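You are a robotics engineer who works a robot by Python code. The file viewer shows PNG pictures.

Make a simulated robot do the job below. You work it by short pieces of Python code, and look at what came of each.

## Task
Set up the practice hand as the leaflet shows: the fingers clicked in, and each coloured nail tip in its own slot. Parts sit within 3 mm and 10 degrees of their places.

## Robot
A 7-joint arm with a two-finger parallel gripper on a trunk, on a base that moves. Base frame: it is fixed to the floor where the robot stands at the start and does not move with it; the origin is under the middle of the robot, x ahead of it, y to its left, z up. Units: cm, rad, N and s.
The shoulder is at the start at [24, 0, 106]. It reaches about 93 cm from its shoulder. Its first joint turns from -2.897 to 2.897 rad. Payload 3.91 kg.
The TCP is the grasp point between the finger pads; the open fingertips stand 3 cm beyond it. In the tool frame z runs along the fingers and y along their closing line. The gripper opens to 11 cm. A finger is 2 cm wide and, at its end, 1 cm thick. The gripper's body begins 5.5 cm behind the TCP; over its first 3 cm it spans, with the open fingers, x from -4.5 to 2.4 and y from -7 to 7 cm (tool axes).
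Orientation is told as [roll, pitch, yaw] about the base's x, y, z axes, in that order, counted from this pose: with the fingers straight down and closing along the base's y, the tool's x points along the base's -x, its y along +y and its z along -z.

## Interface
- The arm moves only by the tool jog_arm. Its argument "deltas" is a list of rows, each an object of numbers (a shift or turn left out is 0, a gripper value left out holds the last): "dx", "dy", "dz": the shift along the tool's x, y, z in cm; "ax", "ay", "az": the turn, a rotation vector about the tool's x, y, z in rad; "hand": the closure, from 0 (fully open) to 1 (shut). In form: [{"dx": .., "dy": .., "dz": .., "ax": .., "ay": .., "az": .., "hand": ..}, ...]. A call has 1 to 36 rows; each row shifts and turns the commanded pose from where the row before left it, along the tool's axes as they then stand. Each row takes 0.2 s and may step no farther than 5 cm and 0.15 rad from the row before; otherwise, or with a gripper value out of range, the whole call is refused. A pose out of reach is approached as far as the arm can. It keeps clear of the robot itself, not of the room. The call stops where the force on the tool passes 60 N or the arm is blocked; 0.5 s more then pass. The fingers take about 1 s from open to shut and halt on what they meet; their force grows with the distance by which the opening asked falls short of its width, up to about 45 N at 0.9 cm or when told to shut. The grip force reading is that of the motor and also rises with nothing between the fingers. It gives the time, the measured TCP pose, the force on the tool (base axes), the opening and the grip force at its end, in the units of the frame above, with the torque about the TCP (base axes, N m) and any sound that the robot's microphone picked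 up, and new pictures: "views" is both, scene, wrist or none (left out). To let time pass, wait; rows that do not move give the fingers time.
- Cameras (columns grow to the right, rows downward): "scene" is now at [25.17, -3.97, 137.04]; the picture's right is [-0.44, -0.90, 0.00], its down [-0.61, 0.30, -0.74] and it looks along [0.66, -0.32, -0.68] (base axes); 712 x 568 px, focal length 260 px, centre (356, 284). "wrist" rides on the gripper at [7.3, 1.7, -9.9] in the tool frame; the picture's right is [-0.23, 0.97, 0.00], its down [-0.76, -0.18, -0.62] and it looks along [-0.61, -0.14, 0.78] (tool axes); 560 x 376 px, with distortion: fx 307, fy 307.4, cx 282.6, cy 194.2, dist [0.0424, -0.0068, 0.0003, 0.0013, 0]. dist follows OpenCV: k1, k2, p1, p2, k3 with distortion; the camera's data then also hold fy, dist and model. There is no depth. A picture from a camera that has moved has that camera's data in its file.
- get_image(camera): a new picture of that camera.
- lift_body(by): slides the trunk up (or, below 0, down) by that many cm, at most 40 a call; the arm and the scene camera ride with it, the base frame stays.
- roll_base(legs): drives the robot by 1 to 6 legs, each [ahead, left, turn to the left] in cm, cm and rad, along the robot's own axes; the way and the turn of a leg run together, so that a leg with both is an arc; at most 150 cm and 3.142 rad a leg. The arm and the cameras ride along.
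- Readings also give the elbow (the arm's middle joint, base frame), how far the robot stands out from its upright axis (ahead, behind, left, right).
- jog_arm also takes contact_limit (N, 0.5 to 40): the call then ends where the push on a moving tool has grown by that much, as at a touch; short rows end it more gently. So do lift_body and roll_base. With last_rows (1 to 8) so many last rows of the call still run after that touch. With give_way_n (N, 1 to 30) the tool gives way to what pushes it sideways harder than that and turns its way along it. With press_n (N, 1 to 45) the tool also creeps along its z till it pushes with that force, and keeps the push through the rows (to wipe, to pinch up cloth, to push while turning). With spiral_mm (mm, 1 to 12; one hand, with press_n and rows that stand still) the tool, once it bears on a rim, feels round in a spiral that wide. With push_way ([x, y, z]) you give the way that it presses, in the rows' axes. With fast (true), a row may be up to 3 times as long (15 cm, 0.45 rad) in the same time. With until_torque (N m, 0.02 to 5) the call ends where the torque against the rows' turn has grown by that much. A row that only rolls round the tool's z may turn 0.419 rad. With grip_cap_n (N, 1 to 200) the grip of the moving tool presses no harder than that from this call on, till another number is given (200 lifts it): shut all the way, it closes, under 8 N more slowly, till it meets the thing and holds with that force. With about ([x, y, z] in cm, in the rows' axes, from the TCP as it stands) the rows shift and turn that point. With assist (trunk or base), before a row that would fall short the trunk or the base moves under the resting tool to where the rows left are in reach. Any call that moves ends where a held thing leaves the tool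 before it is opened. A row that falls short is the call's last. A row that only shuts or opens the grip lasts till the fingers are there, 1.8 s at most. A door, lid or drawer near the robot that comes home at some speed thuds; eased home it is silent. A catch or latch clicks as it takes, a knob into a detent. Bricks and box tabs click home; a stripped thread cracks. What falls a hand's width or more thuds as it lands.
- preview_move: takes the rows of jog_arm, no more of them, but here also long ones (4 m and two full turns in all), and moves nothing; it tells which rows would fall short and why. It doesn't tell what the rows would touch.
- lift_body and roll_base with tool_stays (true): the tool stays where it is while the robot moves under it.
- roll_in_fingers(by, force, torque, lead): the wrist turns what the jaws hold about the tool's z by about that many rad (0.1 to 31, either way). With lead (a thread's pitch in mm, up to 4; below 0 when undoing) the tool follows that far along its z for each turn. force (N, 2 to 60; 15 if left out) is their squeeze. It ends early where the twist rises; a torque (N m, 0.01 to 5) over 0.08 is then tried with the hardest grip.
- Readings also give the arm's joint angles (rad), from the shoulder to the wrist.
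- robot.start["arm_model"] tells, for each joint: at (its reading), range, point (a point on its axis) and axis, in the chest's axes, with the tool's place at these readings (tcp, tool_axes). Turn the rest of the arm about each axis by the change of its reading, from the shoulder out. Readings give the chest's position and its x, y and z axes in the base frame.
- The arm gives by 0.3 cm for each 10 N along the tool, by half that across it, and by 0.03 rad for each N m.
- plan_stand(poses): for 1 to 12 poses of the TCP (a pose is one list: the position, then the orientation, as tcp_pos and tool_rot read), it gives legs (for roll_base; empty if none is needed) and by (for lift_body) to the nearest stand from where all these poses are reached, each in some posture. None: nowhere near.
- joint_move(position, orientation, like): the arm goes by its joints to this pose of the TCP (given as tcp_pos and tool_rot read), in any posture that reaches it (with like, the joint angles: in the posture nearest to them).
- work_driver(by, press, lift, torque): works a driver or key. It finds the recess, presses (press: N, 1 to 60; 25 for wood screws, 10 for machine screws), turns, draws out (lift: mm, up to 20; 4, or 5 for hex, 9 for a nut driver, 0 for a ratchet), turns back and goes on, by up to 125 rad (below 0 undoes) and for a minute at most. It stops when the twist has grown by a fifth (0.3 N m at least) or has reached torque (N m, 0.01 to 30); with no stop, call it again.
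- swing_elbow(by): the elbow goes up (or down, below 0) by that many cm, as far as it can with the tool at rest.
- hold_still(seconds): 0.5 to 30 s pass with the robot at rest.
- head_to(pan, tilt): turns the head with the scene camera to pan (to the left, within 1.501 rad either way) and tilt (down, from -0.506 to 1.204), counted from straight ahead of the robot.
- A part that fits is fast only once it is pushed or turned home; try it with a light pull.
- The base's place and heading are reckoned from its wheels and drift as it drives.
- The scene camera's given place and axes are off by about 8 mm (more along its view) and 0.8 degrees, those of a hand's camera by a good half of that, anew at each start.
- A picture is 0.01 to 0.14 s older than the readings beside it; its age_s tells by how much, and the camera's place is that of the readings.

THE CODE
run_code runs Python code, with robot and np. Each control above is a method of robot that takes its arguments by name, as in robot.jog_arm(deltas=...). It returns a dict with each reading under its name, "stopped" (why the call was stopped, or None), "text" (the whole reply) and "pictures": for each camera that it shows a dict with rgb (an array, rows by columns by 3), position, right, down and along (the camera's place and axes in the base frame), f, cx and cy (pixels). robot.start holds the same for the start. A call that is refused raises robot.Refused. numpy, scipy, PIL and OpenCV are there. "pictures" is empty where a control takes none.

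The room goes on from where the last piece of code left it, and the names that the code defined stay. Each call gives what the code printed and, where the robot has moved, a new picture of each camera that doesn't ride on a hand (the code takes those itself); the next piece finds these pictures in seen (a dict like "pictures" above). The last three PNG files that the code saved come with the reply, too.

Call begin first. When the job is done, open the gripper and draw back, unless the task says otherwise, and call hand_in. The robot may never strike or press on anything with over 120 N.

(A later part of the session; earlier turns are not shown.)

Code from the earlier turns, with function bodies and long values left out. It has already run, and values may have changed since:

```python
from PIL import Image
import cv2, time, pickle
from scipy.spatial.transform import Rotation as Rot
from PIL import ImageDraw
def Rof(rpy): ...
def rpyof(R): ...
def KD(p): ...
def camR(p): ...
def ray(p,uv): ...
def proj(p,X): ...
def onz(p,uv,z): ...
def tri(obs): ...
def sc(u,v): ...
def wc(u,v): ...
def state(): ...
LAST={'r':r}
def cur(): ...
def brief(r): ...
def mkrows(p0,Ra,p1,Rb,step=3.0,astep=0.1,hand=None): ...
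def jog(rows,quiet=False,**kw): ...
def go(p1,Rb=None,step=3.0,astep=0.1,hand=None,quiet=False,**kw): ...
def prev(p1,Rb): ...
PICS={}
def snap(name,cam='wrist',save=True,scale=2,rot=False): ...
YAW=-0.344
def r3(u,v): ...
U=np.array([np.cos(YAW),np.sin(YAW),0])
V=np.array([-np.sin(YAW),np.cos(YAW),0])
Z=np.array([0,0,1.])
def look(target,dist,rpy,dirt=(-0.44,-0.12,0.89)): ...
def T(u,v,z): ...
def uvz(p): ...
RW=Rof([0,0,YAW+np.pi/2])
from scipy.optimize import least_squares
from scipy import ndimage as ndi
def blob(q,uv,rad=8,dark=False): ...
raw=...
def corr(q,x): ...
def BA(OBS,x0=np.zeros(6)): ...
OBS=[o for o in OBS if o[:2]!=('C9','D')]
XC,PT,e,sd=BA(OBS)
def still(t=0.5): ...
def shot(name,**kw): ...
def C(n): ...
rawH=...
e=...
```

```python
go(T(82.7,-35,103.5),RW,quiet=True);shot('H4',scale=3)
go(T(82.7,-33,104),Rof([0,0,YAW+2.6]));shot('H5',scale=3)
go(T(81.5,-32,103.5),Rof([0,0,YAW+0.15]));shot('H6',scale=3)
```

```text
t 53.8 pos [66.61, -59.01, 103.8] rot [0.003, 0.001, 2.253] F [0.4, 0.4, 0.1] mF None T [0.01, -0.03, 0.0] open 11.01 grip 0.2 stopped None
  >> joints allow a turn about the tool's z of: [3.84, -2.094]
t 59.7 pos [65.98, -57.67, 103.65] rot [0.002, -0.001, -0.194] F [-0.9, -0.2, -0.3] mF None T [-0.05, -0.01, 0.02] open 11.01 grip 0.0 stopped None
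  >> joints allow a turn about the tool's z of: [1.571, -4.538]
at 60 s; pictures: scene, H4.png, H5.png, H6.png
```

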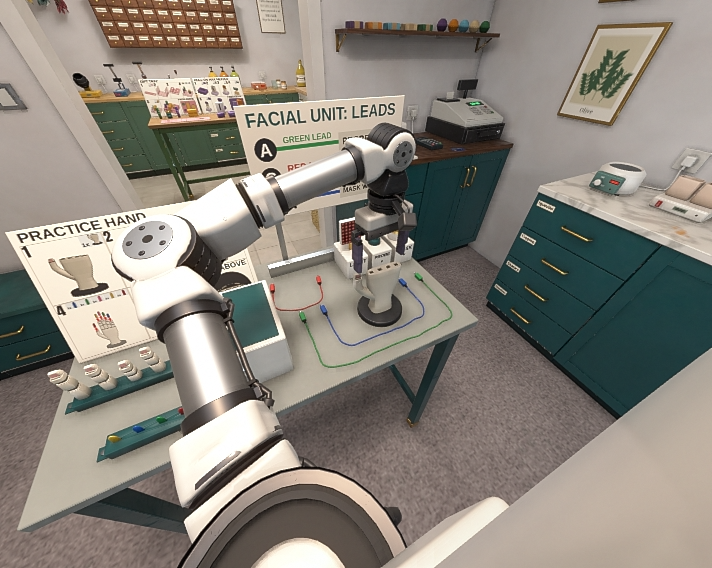

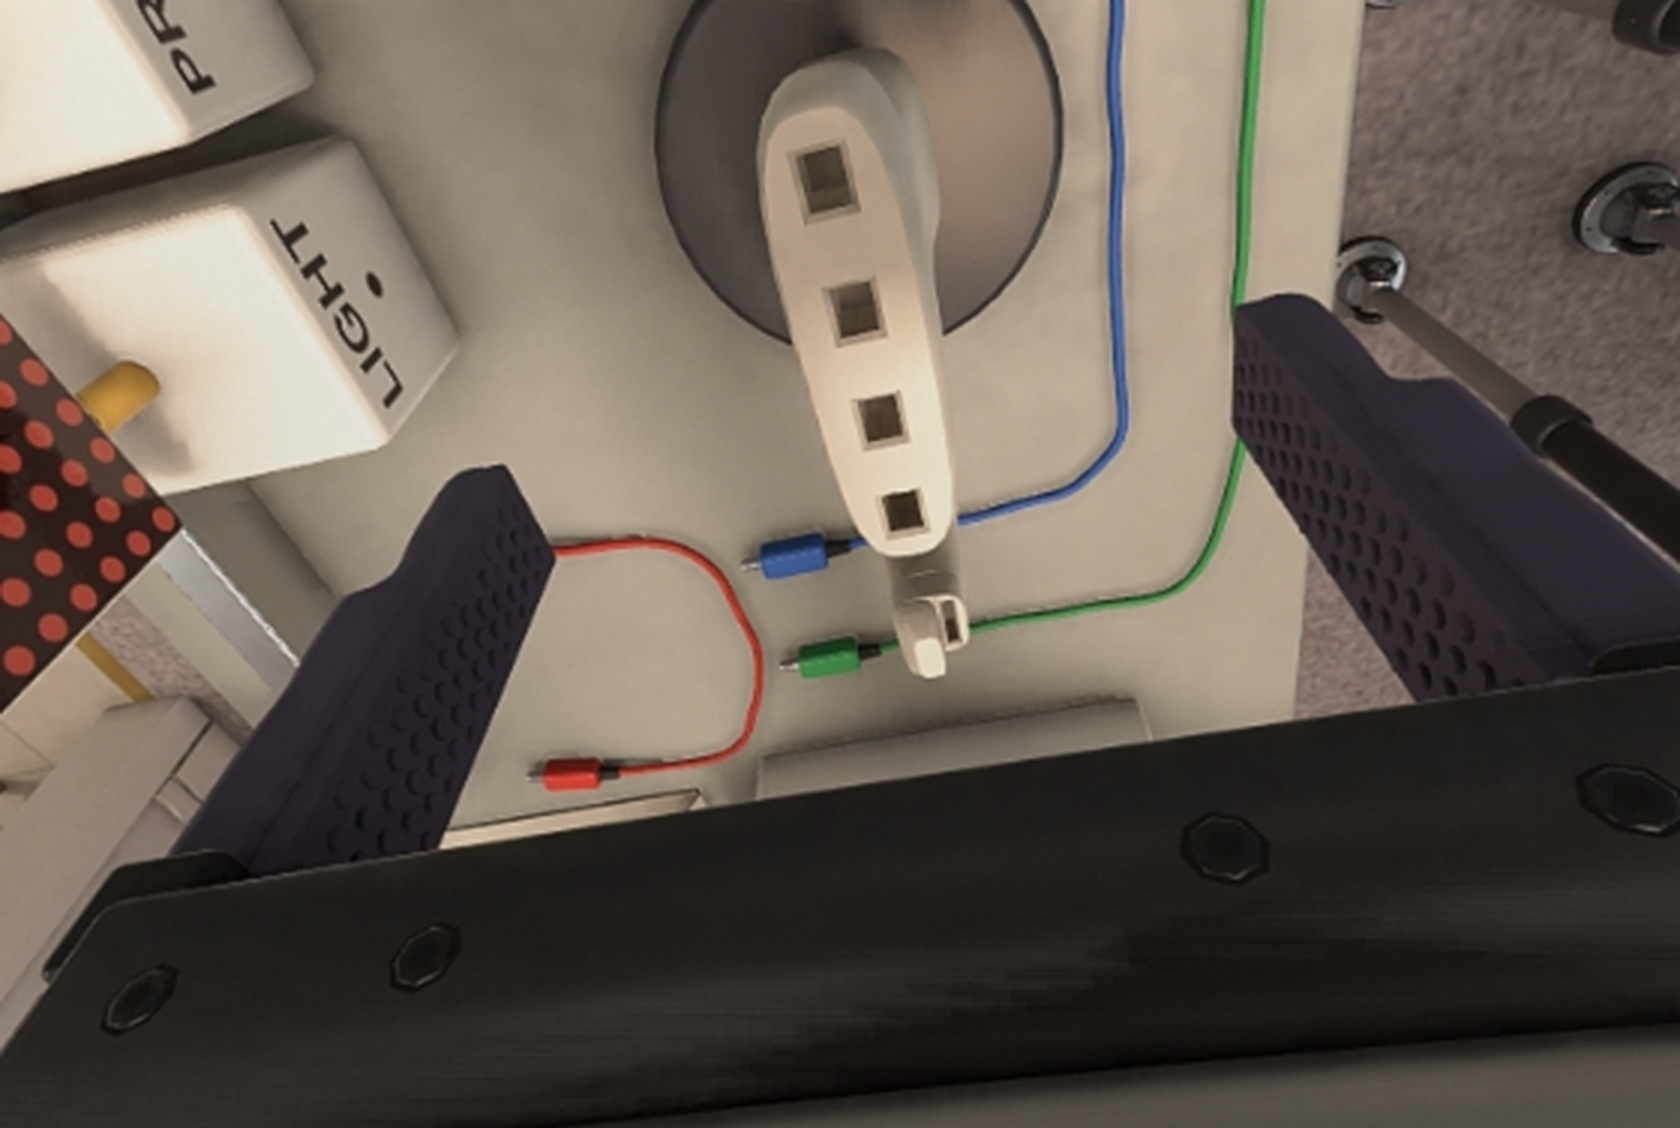

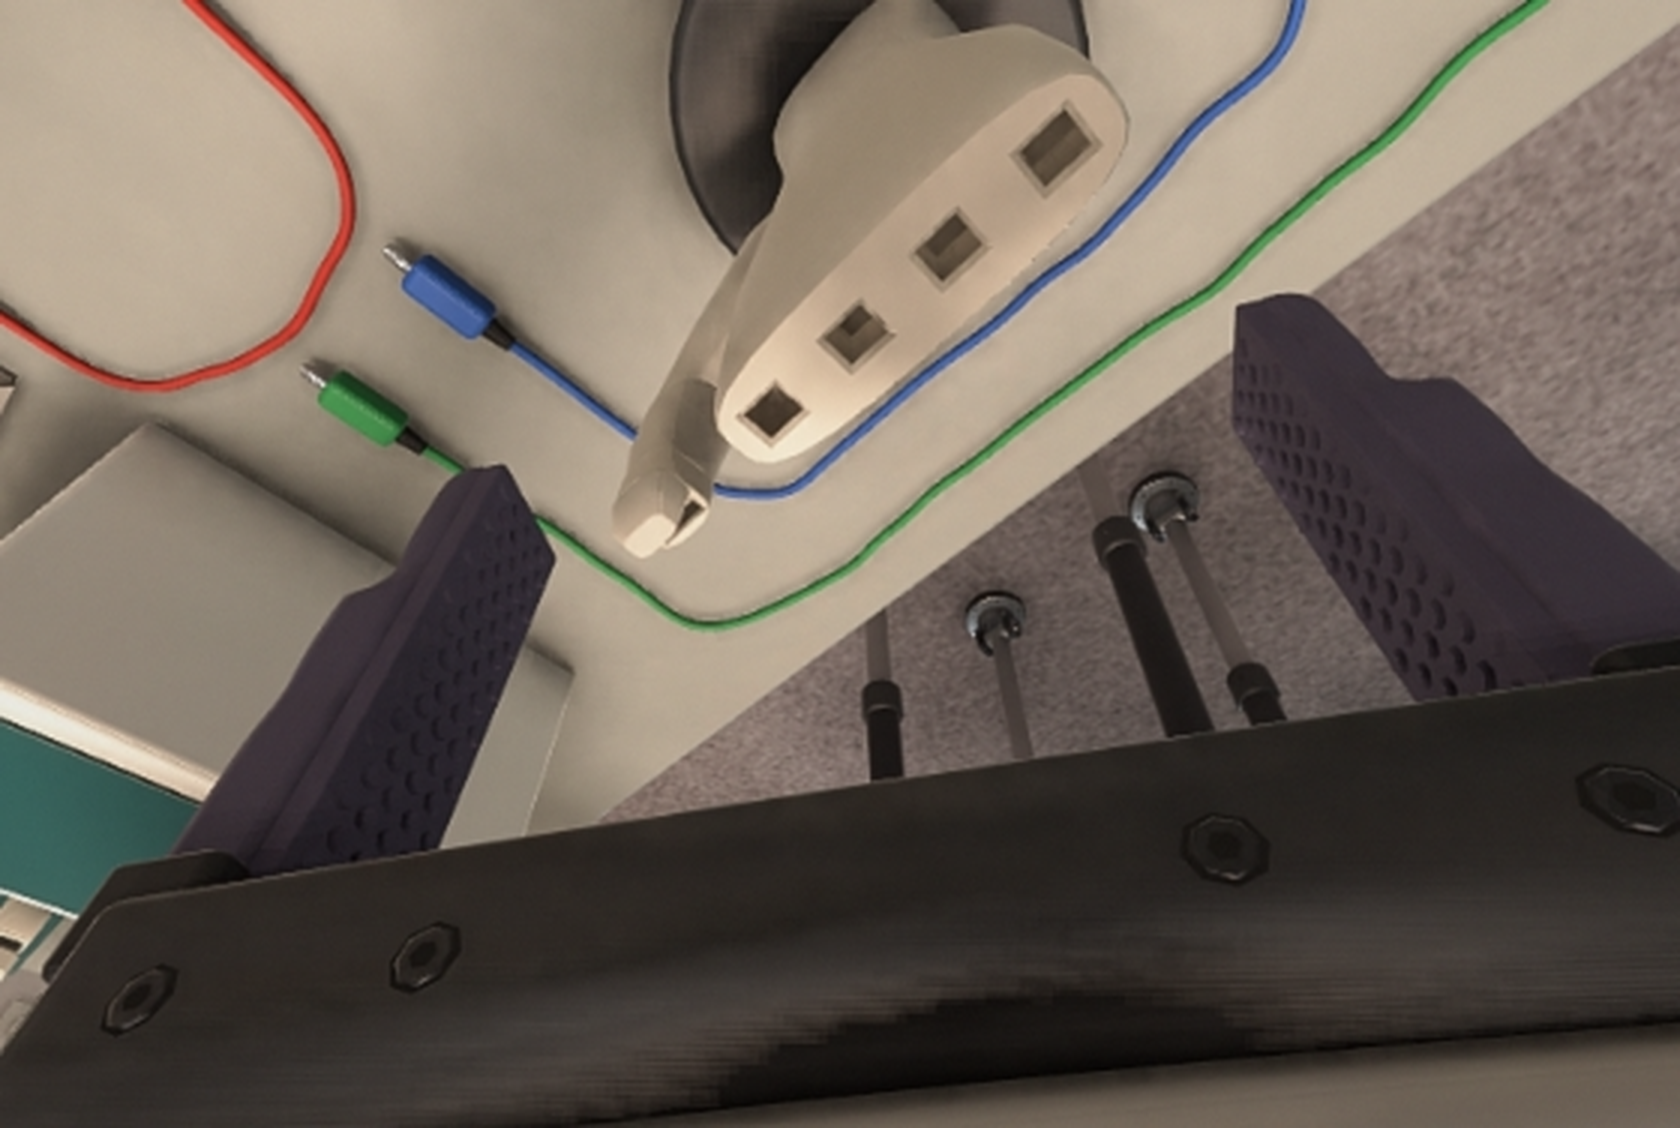

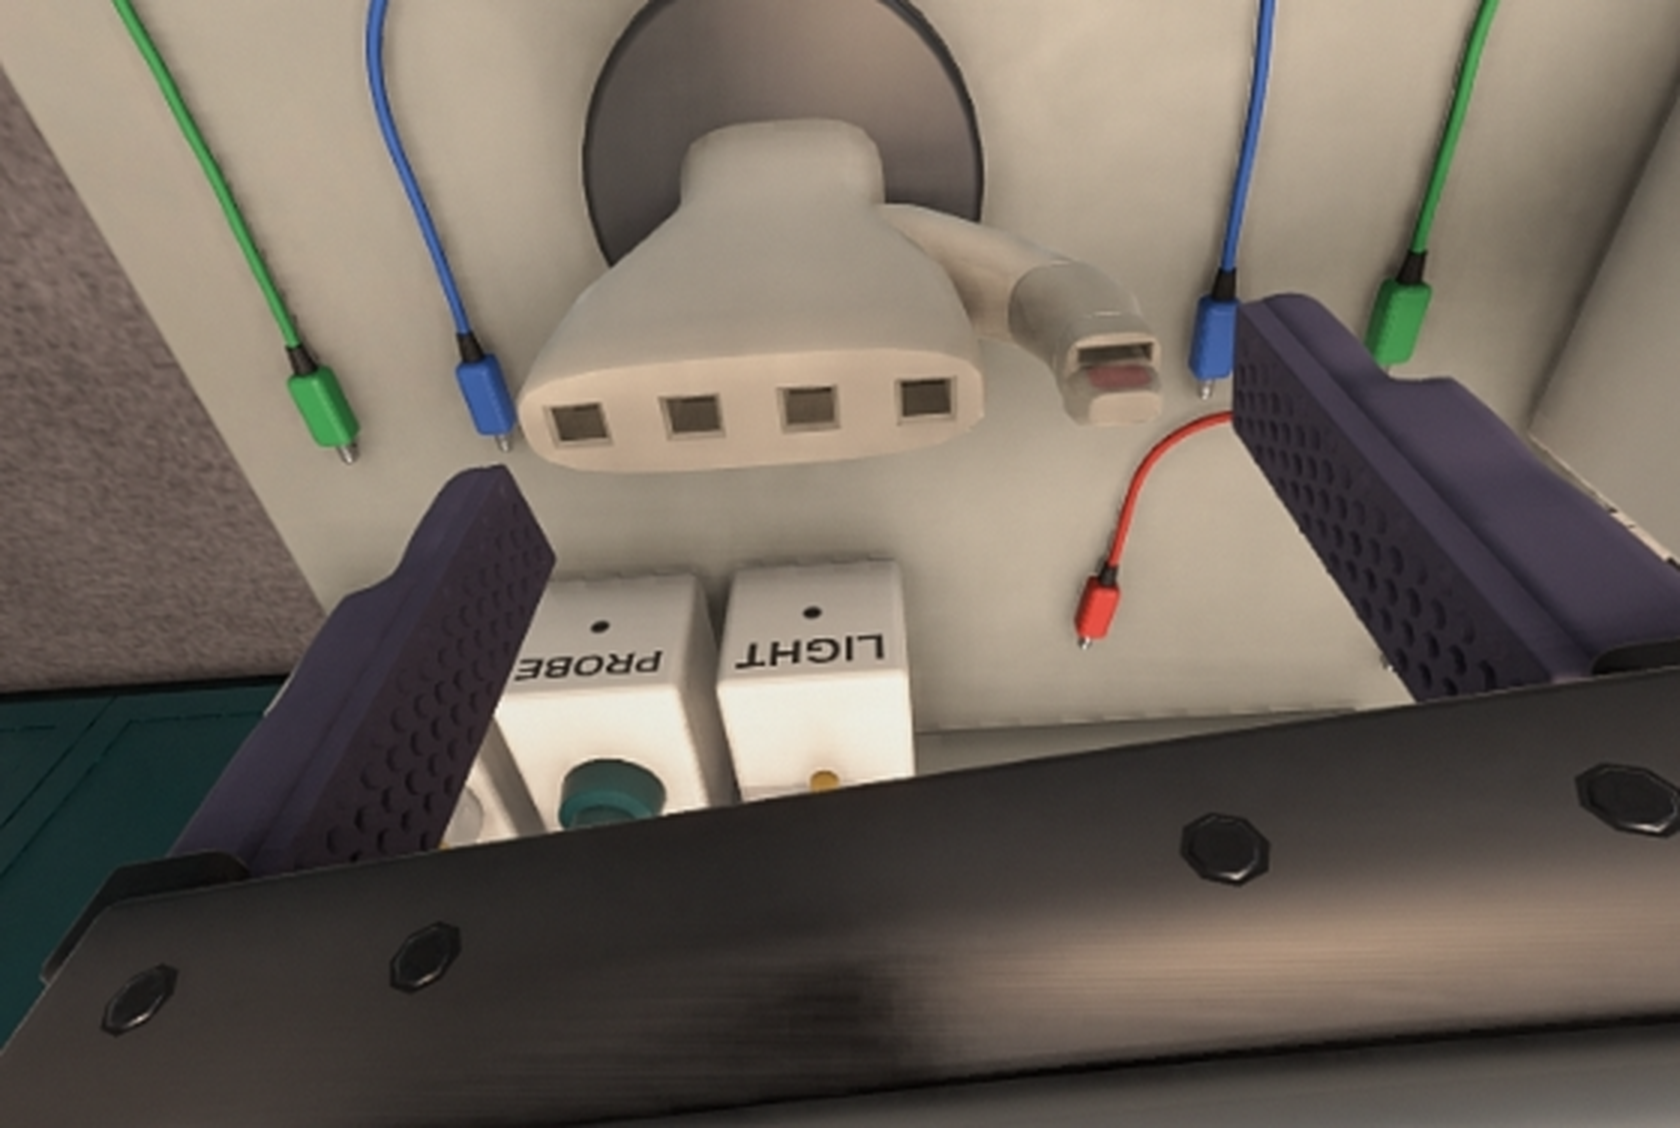

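```python
go(T(82.7,-32,104),Rof([0,0,YAW-0.6]),quiet=True);shot('H7',save=False)
go(T(82.7,-32,104),Rof([0,0,YAW-1.3]));shot('H8',scale=3)
def ortho(q,u0,v0,z,hu=2,hv=2,s=100,plane='z'):
    # picture: right=-v, up=+u
    a=(np.arange(int(2*hv*s))+.5)/s-hv; b=(np.arange(int(2*hu*s))+.5)/s-hu
    aa,bb=np.meshgrid(a,b)
    if plane=='z': P=(u0-bb)[...,None]*U+(v0-aa)[...,None]*V+z*Z
    elif plane=='u': P=u0*U+(v0-aa)[...,None]*V+(z-bb)[...,None]*Z
    else: P=(u0-aa)[...,None]*U+v0*V+(z-bb)[...,None]*Z
    K,D=KD(q); c=(P-q['position'])@camR(q); x=c[...,0]/c[...,2];y=c[...,1]/c[...,2];r2=x*x+y*y
    k=1+D[0]*r2+D[1]*r2*r2+D[4]*r2**3
    xd=x*k+2*D[2]*x*y+D[3]*(r2+2*x*x); yd=y*k+D[2]*(r2+2*y*y)+2*D[3]*x*y
    return cv2.remap(q['rgb'],(K[0,0]*xd+K[0,2]).astype('f'),(K[1,1]*yd+K[1,2]).astype('f'),cv2.INTER_CUBIC)
def sqcenter(q,u0,v0,z):
    # point-symmetry centre of the socket's rim
    s=100;g=ortho(q,u0,v0,z,0.85,0.85,s).astype(float).mean(2)
    bg=np.median(np.r_[g[:8].ravel(),g[-8:].ravel(),g[:,:8].ravel(),g[:,-8:].ravel()])
    m=ndi.binary_fill_holes(g<bg*0.66);l,n=ndi.label(m);m=l==l[85,85]
    yy,xx=np.nonzero(m)
    return T(u0-((yy.mean()+.5)/s-.85),v0-((xx.mean()+.5)/s-.85),z),np.sqrt(m.sum())/s
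SV={'s1':-30.85,'s2':-33.15,'s3':-35.45,'s4':-37.75}
OBH=[]
for n in ['H%d'%i for i in range(1,9)]:
    out=[]
    for k,v in SV.items():
        X,a=sqcenter(C(n),82.75,v,97.55); out.append(np.r_[uvz(X)[:2],a]); OBH.append((n,k,proj(C(n),X)[0]))
    print(n,np.round(np.ravel(out),2))
Image.fromarray(np.vstack([np.hstack([ortho(C('H%d'%(i+j)),82.75,-32.8,97.55,1.8,6.8,55) for j in (0,1)]) for i in (1,3,5,7)])).save('o.png')
```

```text
t 64.5 pos [66.96, -58.04, 104.1] rot [0.003, 0.004, -1.641] F [-0.2, 0.2, -0.7] mF None T [-0.03, 0.03, -0.01] open 11.01 grip 0.1 stopped None
  >> joints allow a turn about the tool's z of: [0.0, -6.109]
H1 [ 82.7  -30.89   0.86  82.7  -33.17   0.87  82.69 -35.47   0.84  82.69
 -37.75   0.82]
H2 [ 82.75 -30.87   0.86  82.75 -33.15   0.87  82.76 -35.44   0.87  82.76
 -37.73   0.87]
H3 [ 82.79 -30.78   0.87  82.8  -33.05   0.85  82.81 -35.33   0.84  82.81
 -37.62   0.84]
H4 [ 82.87 -30.88   0.86  82.87 -33.14   0.86  82.87 -35.41   0.86  82.88
 -37.67   0.86]
H5 [ 82.79 -30.78   0.85  82.78 -33.04   0.87  82.77 -35.29   0.84  82.76
 -37.55   0.84]
H6 [ 82.82 -30.85   0.86  82.81 -33.12   0.87  82.81 -35.4    0.87  82.81
 -37.67   0.85]
H7 [ 82.82 -30.92   0.86  82.82 -33.19   0.86  82.8  -35.46   0.86  82.78
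 -37.71   0.85]
H8 [ 82.79 -30.93   0.85  82.78 -33.21   0.88  82.79 -35.47   0.86  82.79
 -37.74   0.83]
at 65 s; pictures: scene, H8.png, o.png
```

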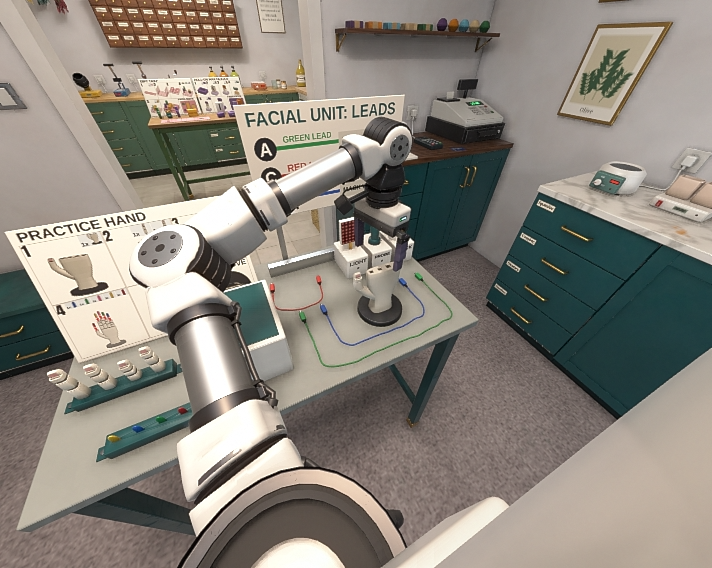

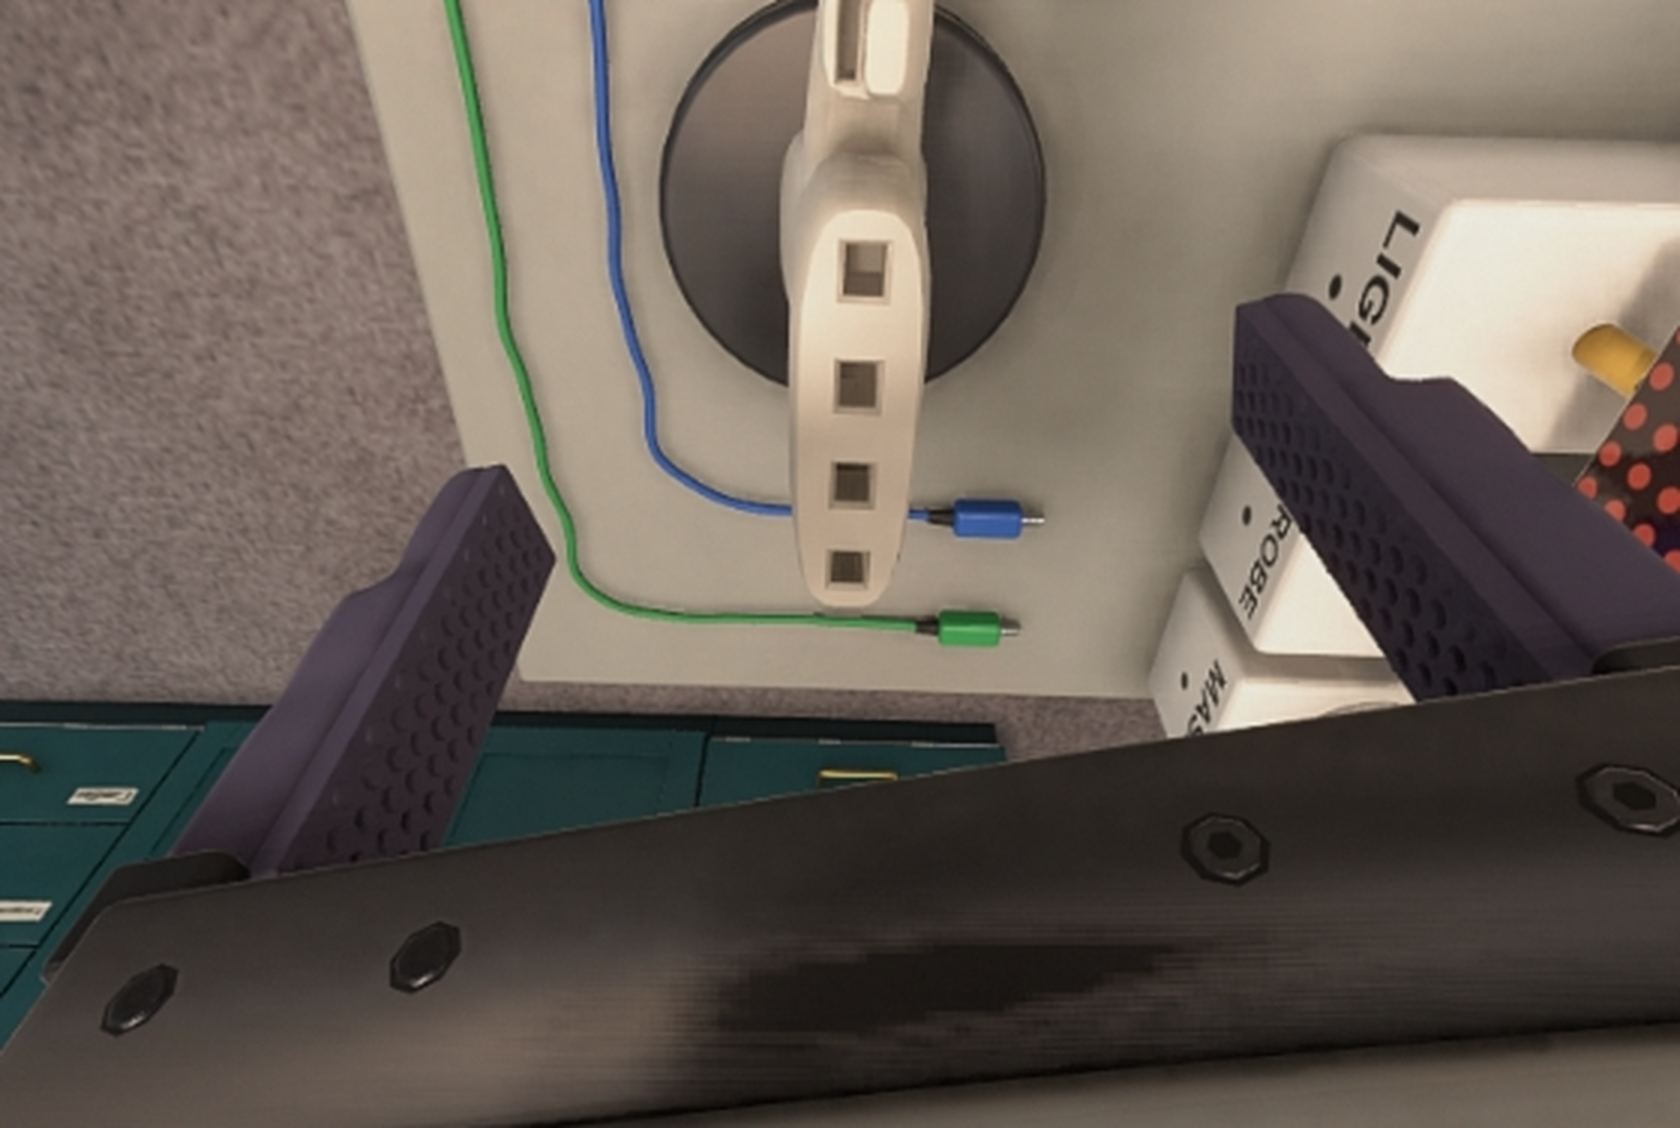

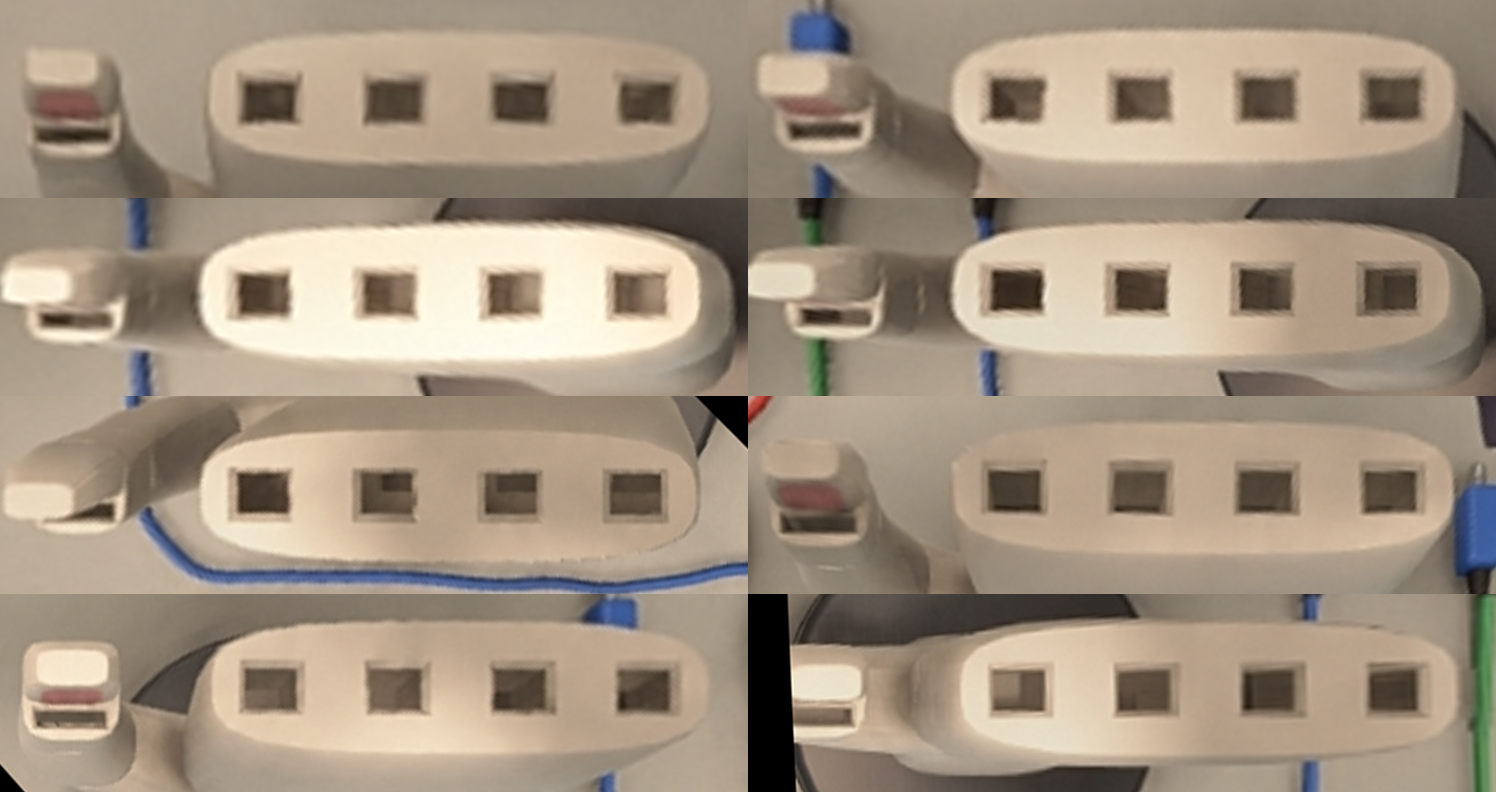

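```python
def w3(u,v): return ((u+.5)/3-.5,(v+.5)/3-.5)
ex=[('H1','hl',wc(564,396)),('H1','hp',wc(456,408)),('H2','hl',wc(442,322)),('H2','hp',wc(320,261)),('H2','hm',wc(178,188)),('H3','hl',wc(328,157)),('H4','hl',w3(375,284)),('H6','hl',w3(812,612)),('H6','hp',w3(600,626)),('H8','hl',w3(1335,287)),('H8','hp',w3(1246,515)),('H8','hm',w3(1185,680))]
OBX=[(n,k,blob(PICS[n],uv,rad=6,dark=True)[0]) for n,k,uv in ex]
print([np.round(a[2]-b[2],1) for a,b in zip(OBX,ex)])
def BA2(OBS,x0,sp=0.04,sr=0.001,spx=0.25):
    keys=sorted({k for n,k,c in OBS}); views=sorted({n for n,k,c in OBS})
    P0=[tri([(corr(PICS[n],x0),c) for n,k2,c in OBS if k2==k])[0] for k in keys]
    nv=len(views); byv={n:[(keys.index(k),c) for m,k,c in OBS if m==n] for n in views}
    def res(x):
        E=x[6:6+6*nv].reshape(-1,6);P=x[6+6*nv:].reshape(-1,3)
        o=[(proj(corr(PICS[n],x[:6]+E[i]),P[[a for a,c in byv[n]]])-np.array([c for a,c in byv[n]])).ravel()/spx for i,n in enumerate(views)]
        return np.concatenate(o+[(E[:,:3]/sp).ravel(),(E[:,3:]/sr).ravel(),x[:3]/0.4,x[3:6]/0.007])
    s=least_squares(res,np.r_[x0,np.zeros(6*nv),np.ravel(P0)],loss='soft_l1',f_scale=2,x_scale='jac')
    cov=np.linalg.inv(s.jac.T@s.jac)
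    E=s.x[6:6+6*nv].reshape(-1,6)
    print('px',s.fun[:2*len(OBS)].std()*spx,'E',E[:,:3].std(),E[:,3:].std(),'sd',np.sqrt(np.diag(cov))[:6]*[1,1,1,1e3,1e3,1e3])
    return s.x[:6],dict(zip(keys,s.x[6+6*nv:].reshape(-1,3))),dict(zip(views,E))
XC2,PT,EV=BA2(OBS+OBH+OBX,XC)
print(XC2[:3],XC2[3:]*1000)
for k in PT: print(k,uvz(PT[k]))
for k in EV: print(k,EV[k]*[1,1,1,1e3,1e3,1e3])
```

```text
[array([ 0.4, -0. ]), array([-0.2, -0. ]), array([-0. , -0.2]), array([ 0.4, -0.1]), array([-0. ,  0.5]), array([-0.7,  0.1]), array([-0.3,  0.1]), array([-0.1,  0.1]), array([-0.1,  0.2]), array([-0.1, -0.1]), array([0.2, 0. ]), array([-0.3,  0.2])]
px 0.09439551473044297 E 0.029888433229536684 0.00047674579905368345 sd [0.032 0.1   0.101 1.814 1.527 1.867]
[-0.253  0.223  0.037] [-2.905  2.98   0.615]
A [91.3    3.321 85.817]
B [86.793  3.302 85.827]
C [82.288  3.292 85.849]
D [77.789  3.278 85.868]
fL [86.359 35.135 82.768]
fR [86.501 15.099 82.798]
hl [ 97.802 -34.86   85.793]
hm [ 97.912 -51.91   85.794]
hp [ 97.852 -43.39   85.795]
s1 [ 82.787 -30.818  97.214]
s2 [ 82.793 -33.114  97.222]
s3 [ 82.798 -35.412  97.225]
s4 [ 82.802 -37.705  97.236]
tL [73.915 27.733 82.715]
tR [74.049  7.311 82.792]
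C1 [ 0.039 -0.048 -0.001  1.067  1.338  0.038]
C2 [-0.024  0.024  0.008 -0.453 -0.336 -0.302]
C3 [ 0.017 -0.002 -0.009  0.099  0.354  0.097]
C4 [-0.039  0.012 -0.    -0.21  -0.64  -0.294]
C5 [ 0.092 -0.065  0.012  0.925  1.454  0.733]
C6 [ 0.021 -0.006  0.001  0.102  0.354  0.232]
C7 [-0.021  0.011  0.038 -0.43  -0.312  0.109]
C8 [ 0.015  0.026 -0.07  -0.469 -0.248 -0.444]
C9 [-0.011  0.021  0.047 -0.216 -0.588 -0.09 ]
F1 [ 0.002  0.042 -0.012 -0.598 -0.119  0.315]
H1 [ 0.036  0.001  0.013 -0.272  1.049 -0.041]
H2 [ 0.002  0.018  0.008 -0.322 -0.196  0.073]
H3 [-0.009 -0.049 -0.013  0.645 -0.194 -0.174]
H4 [ 0.01   0.035  0.004 -0.172 -0.154  0.101]
H5 [-0.008  0.007 -0.059  0.031 -0.133  0.001]
H6 [-0.048  0.01   0.013  0.095 -0.066  0.061]
H7 [-0.019 -0.018 -0.006  0.156 -0.091 -0.278]
H8 [-0.035 -0.039  0.008  0.141 -0.935 -0.094]
at 65 s; pictures: none, as the robot has not moved
```

```python
XC=XC2
names=['H%d'%i for i in range(1,9)]+['tmp']
cp=np.array([PICS[n]['R'].T@(PICS[n]['position']-PICS[n]['tcp']) for n in names]); print(cp,cp.mean(0),cp.std(0))
RC=Rot.from_matrix([PICS[n]['R'].T@camR(PICS[n]) for n in names+list(raw)]).mean().as_matrix(); print(RC.T)
CT=cp.mean(0)
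def toolcam(q=None):
    q=dict(q or PICS['H1']); q['position']=CT; q['right'],q['down'],q['along']=RC.T; return corr(q,XC)
tc=toolcam()
for uv,y in [((1236,308),5.5),((1233,425),5.5),((502,466),-5.5),((555,558),-5.5)]:
    o,d=ray(tc,w3(*uv)); print(o+d*(y-o[1])/d[1], onz(tc,w3(*uv),3))
def crop(q,c,h=40,k=10,pts=None):
    x0,y0=int(round(c[0]))-h,int(round(c[1]))-h
    im=Image.fromarray(q['rgb']).crop((x0,y0,x0+2*h,y0+2*h)).resize((2*h*k,2*h*k),Image.BICUBIC)
    if pts is not None:
        d=ImageDraw.Draw(im)
        for u,v in pts:
            a,b=(u-x0+.5)*k,(v-y0+.5)*k; d.ellipse((a-2,b-2,a+2,b+2),fill=(0,255,255))
    return np.array(im)
P=[[x,y,3] for x in (-1,0,1) for y in (-5.5,5.5)]
Image.fromarray(np.hstack([crop(PICS['H6'],c,40,9,proj(tc,P)) for c in [(170,170),(420,120)]])).save('o.png')
```

```text
[[  7.374   1.696  -9.89 ]
 [  7.301   1.699  -9.983]
 [  7.234   1.7    -9.915]
 [  7.368   1.661  -9.95 ]
 [  7.359   1.614  -9.748]
 [  7.347   1.758  -9.904]
 [  7.277   1.806  -9.951]
 [  7.288   1.922  -9.94 ]
 [  7.209   1.698 -10.003]] [ 7.306  1.728 -9.92 ] [0.057 0.085 0.07 ]
[[-0.227  0.974  0.   ]
 [-0.762 -0.177 -0.623]
 [-0.607 -0.141  0.782]]
[1.053 5.5   2.29 ] [0.701 5.734 3.   ]
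[-0.762  5.5    2.228] [-1.261  5.756  3.   ]
[ 0.994 -5.5    2.362] [ 0.676 -5.857  3.   ]
[-0.907 -5.5    2.441] [-1.269 -5.811  3.   ]
at 65 s; pictures: o.png
```

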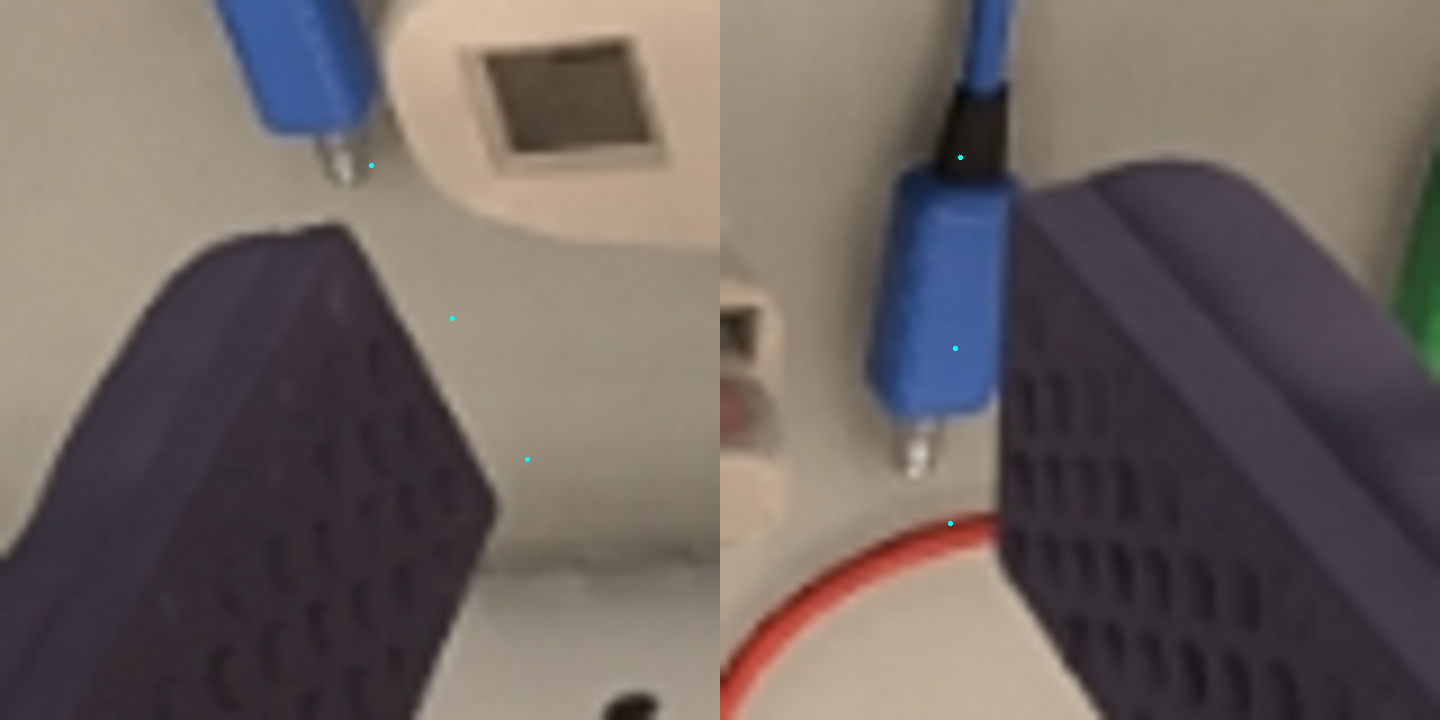

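```python
CT=np.array([7.305,1.70,-9.9]); tc=toolcam()
def campose(q):
    R=camR(q)@RC.T; return q['position']-R@CT,R
def cur():
    q=robot.get_image(camera='wrist')['pictures']['wrist']; return campose(q)
def snap(name,cam='wrist',save=True,scale=2,rot=False):
    q=dict(robot.get_image(camera=cam)['pictures'][cam]); PICS[name]=q
    if cam=='wrist': q['tcp'],q['R']=campose(q)
    if save:
        im=Image.fromarray(q['rgb']); im=im.resize((im.width*scale,im.height*scale),Image.LANCZOS)
        if rot: im=im.rotate(180)
        im.save(name+'.png')
    return q
def where():
    p,R=cur(); print('uvz',uvz(p),'rot err mrad (u,v,z)',uvz(Rot.from_matrix(R@RW.T).as_rotvec())*1000); return p,R
def fine(p,R=None,n=3,tol=0.025,**kw):
    R=RW if R is None else R
    for i in range(n):
        go(p,R,quiet=True,**kw); still(); p1,R1=cur()
        e=p1-p; a=Rot.from_matrix(R1@R.T).as_rotvec()
        if np.linalg.norm(e)<tol and np.linalg.norm(a)<0.003: break
    print('fine',i,'err',uvz(e),'mrad',uvz(a)*1000)
go(T(82.7,-32,114),quiet=True)
go(T(82,-20,114),Rof([0,0,YAW]),quiet=True)
go(T(84,15,112),RW,quiet=True)
for i in range(3):
    go(T(86.5,18,101),RW,quiet=True);still();where()
def hand(h,**kw):
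    r=jog([dict(hand=h),dict(),dict()],**kw); return r
hand(0.6);shot('G1',scale=3)
hand(1.0);shot('G2',scale=3)
```

```text
uvz [ 86.513  17.893 100.756] rot err mrad (u,v,z) [ 2.996  3.685 -1.51 ]
uvz [ 86.442  18.1   101.156] rot err mrad (u,v,z) [-10.106  -5.077  -3.838]
uvz [ 86.697  18.054 100.914] rot err mrad (u,v,z) [3.841 2.518 7.333]
t 78.2 pos [87.53, -12.24, 100.98] rot [0.002, -0.003, 1.236] F [-0.1, 0.7, 0.0] mF [0.15, -0.04, -0.02] T [-0.05, -0.02, 0.01] open 4.37 grip 0.0 stopped None
  >> joints allow a turn about the tool's z of: [1.92, -1.396]
t 80.1 pos [87.53, -12.24, 100.98] rot [0.002, -0.003, 1.236] F [0.4, 0.0, 0.3] mF [-0.06, 0.07, 0.0] T [-0.01, -0.03, -0.02] open 0.0 grip 32.2 stopped None
  >> joints allow a turn about the tool's z of: [1.92, -1.396]
at 81 s; pictures: scene, G1.png, G2.png
```

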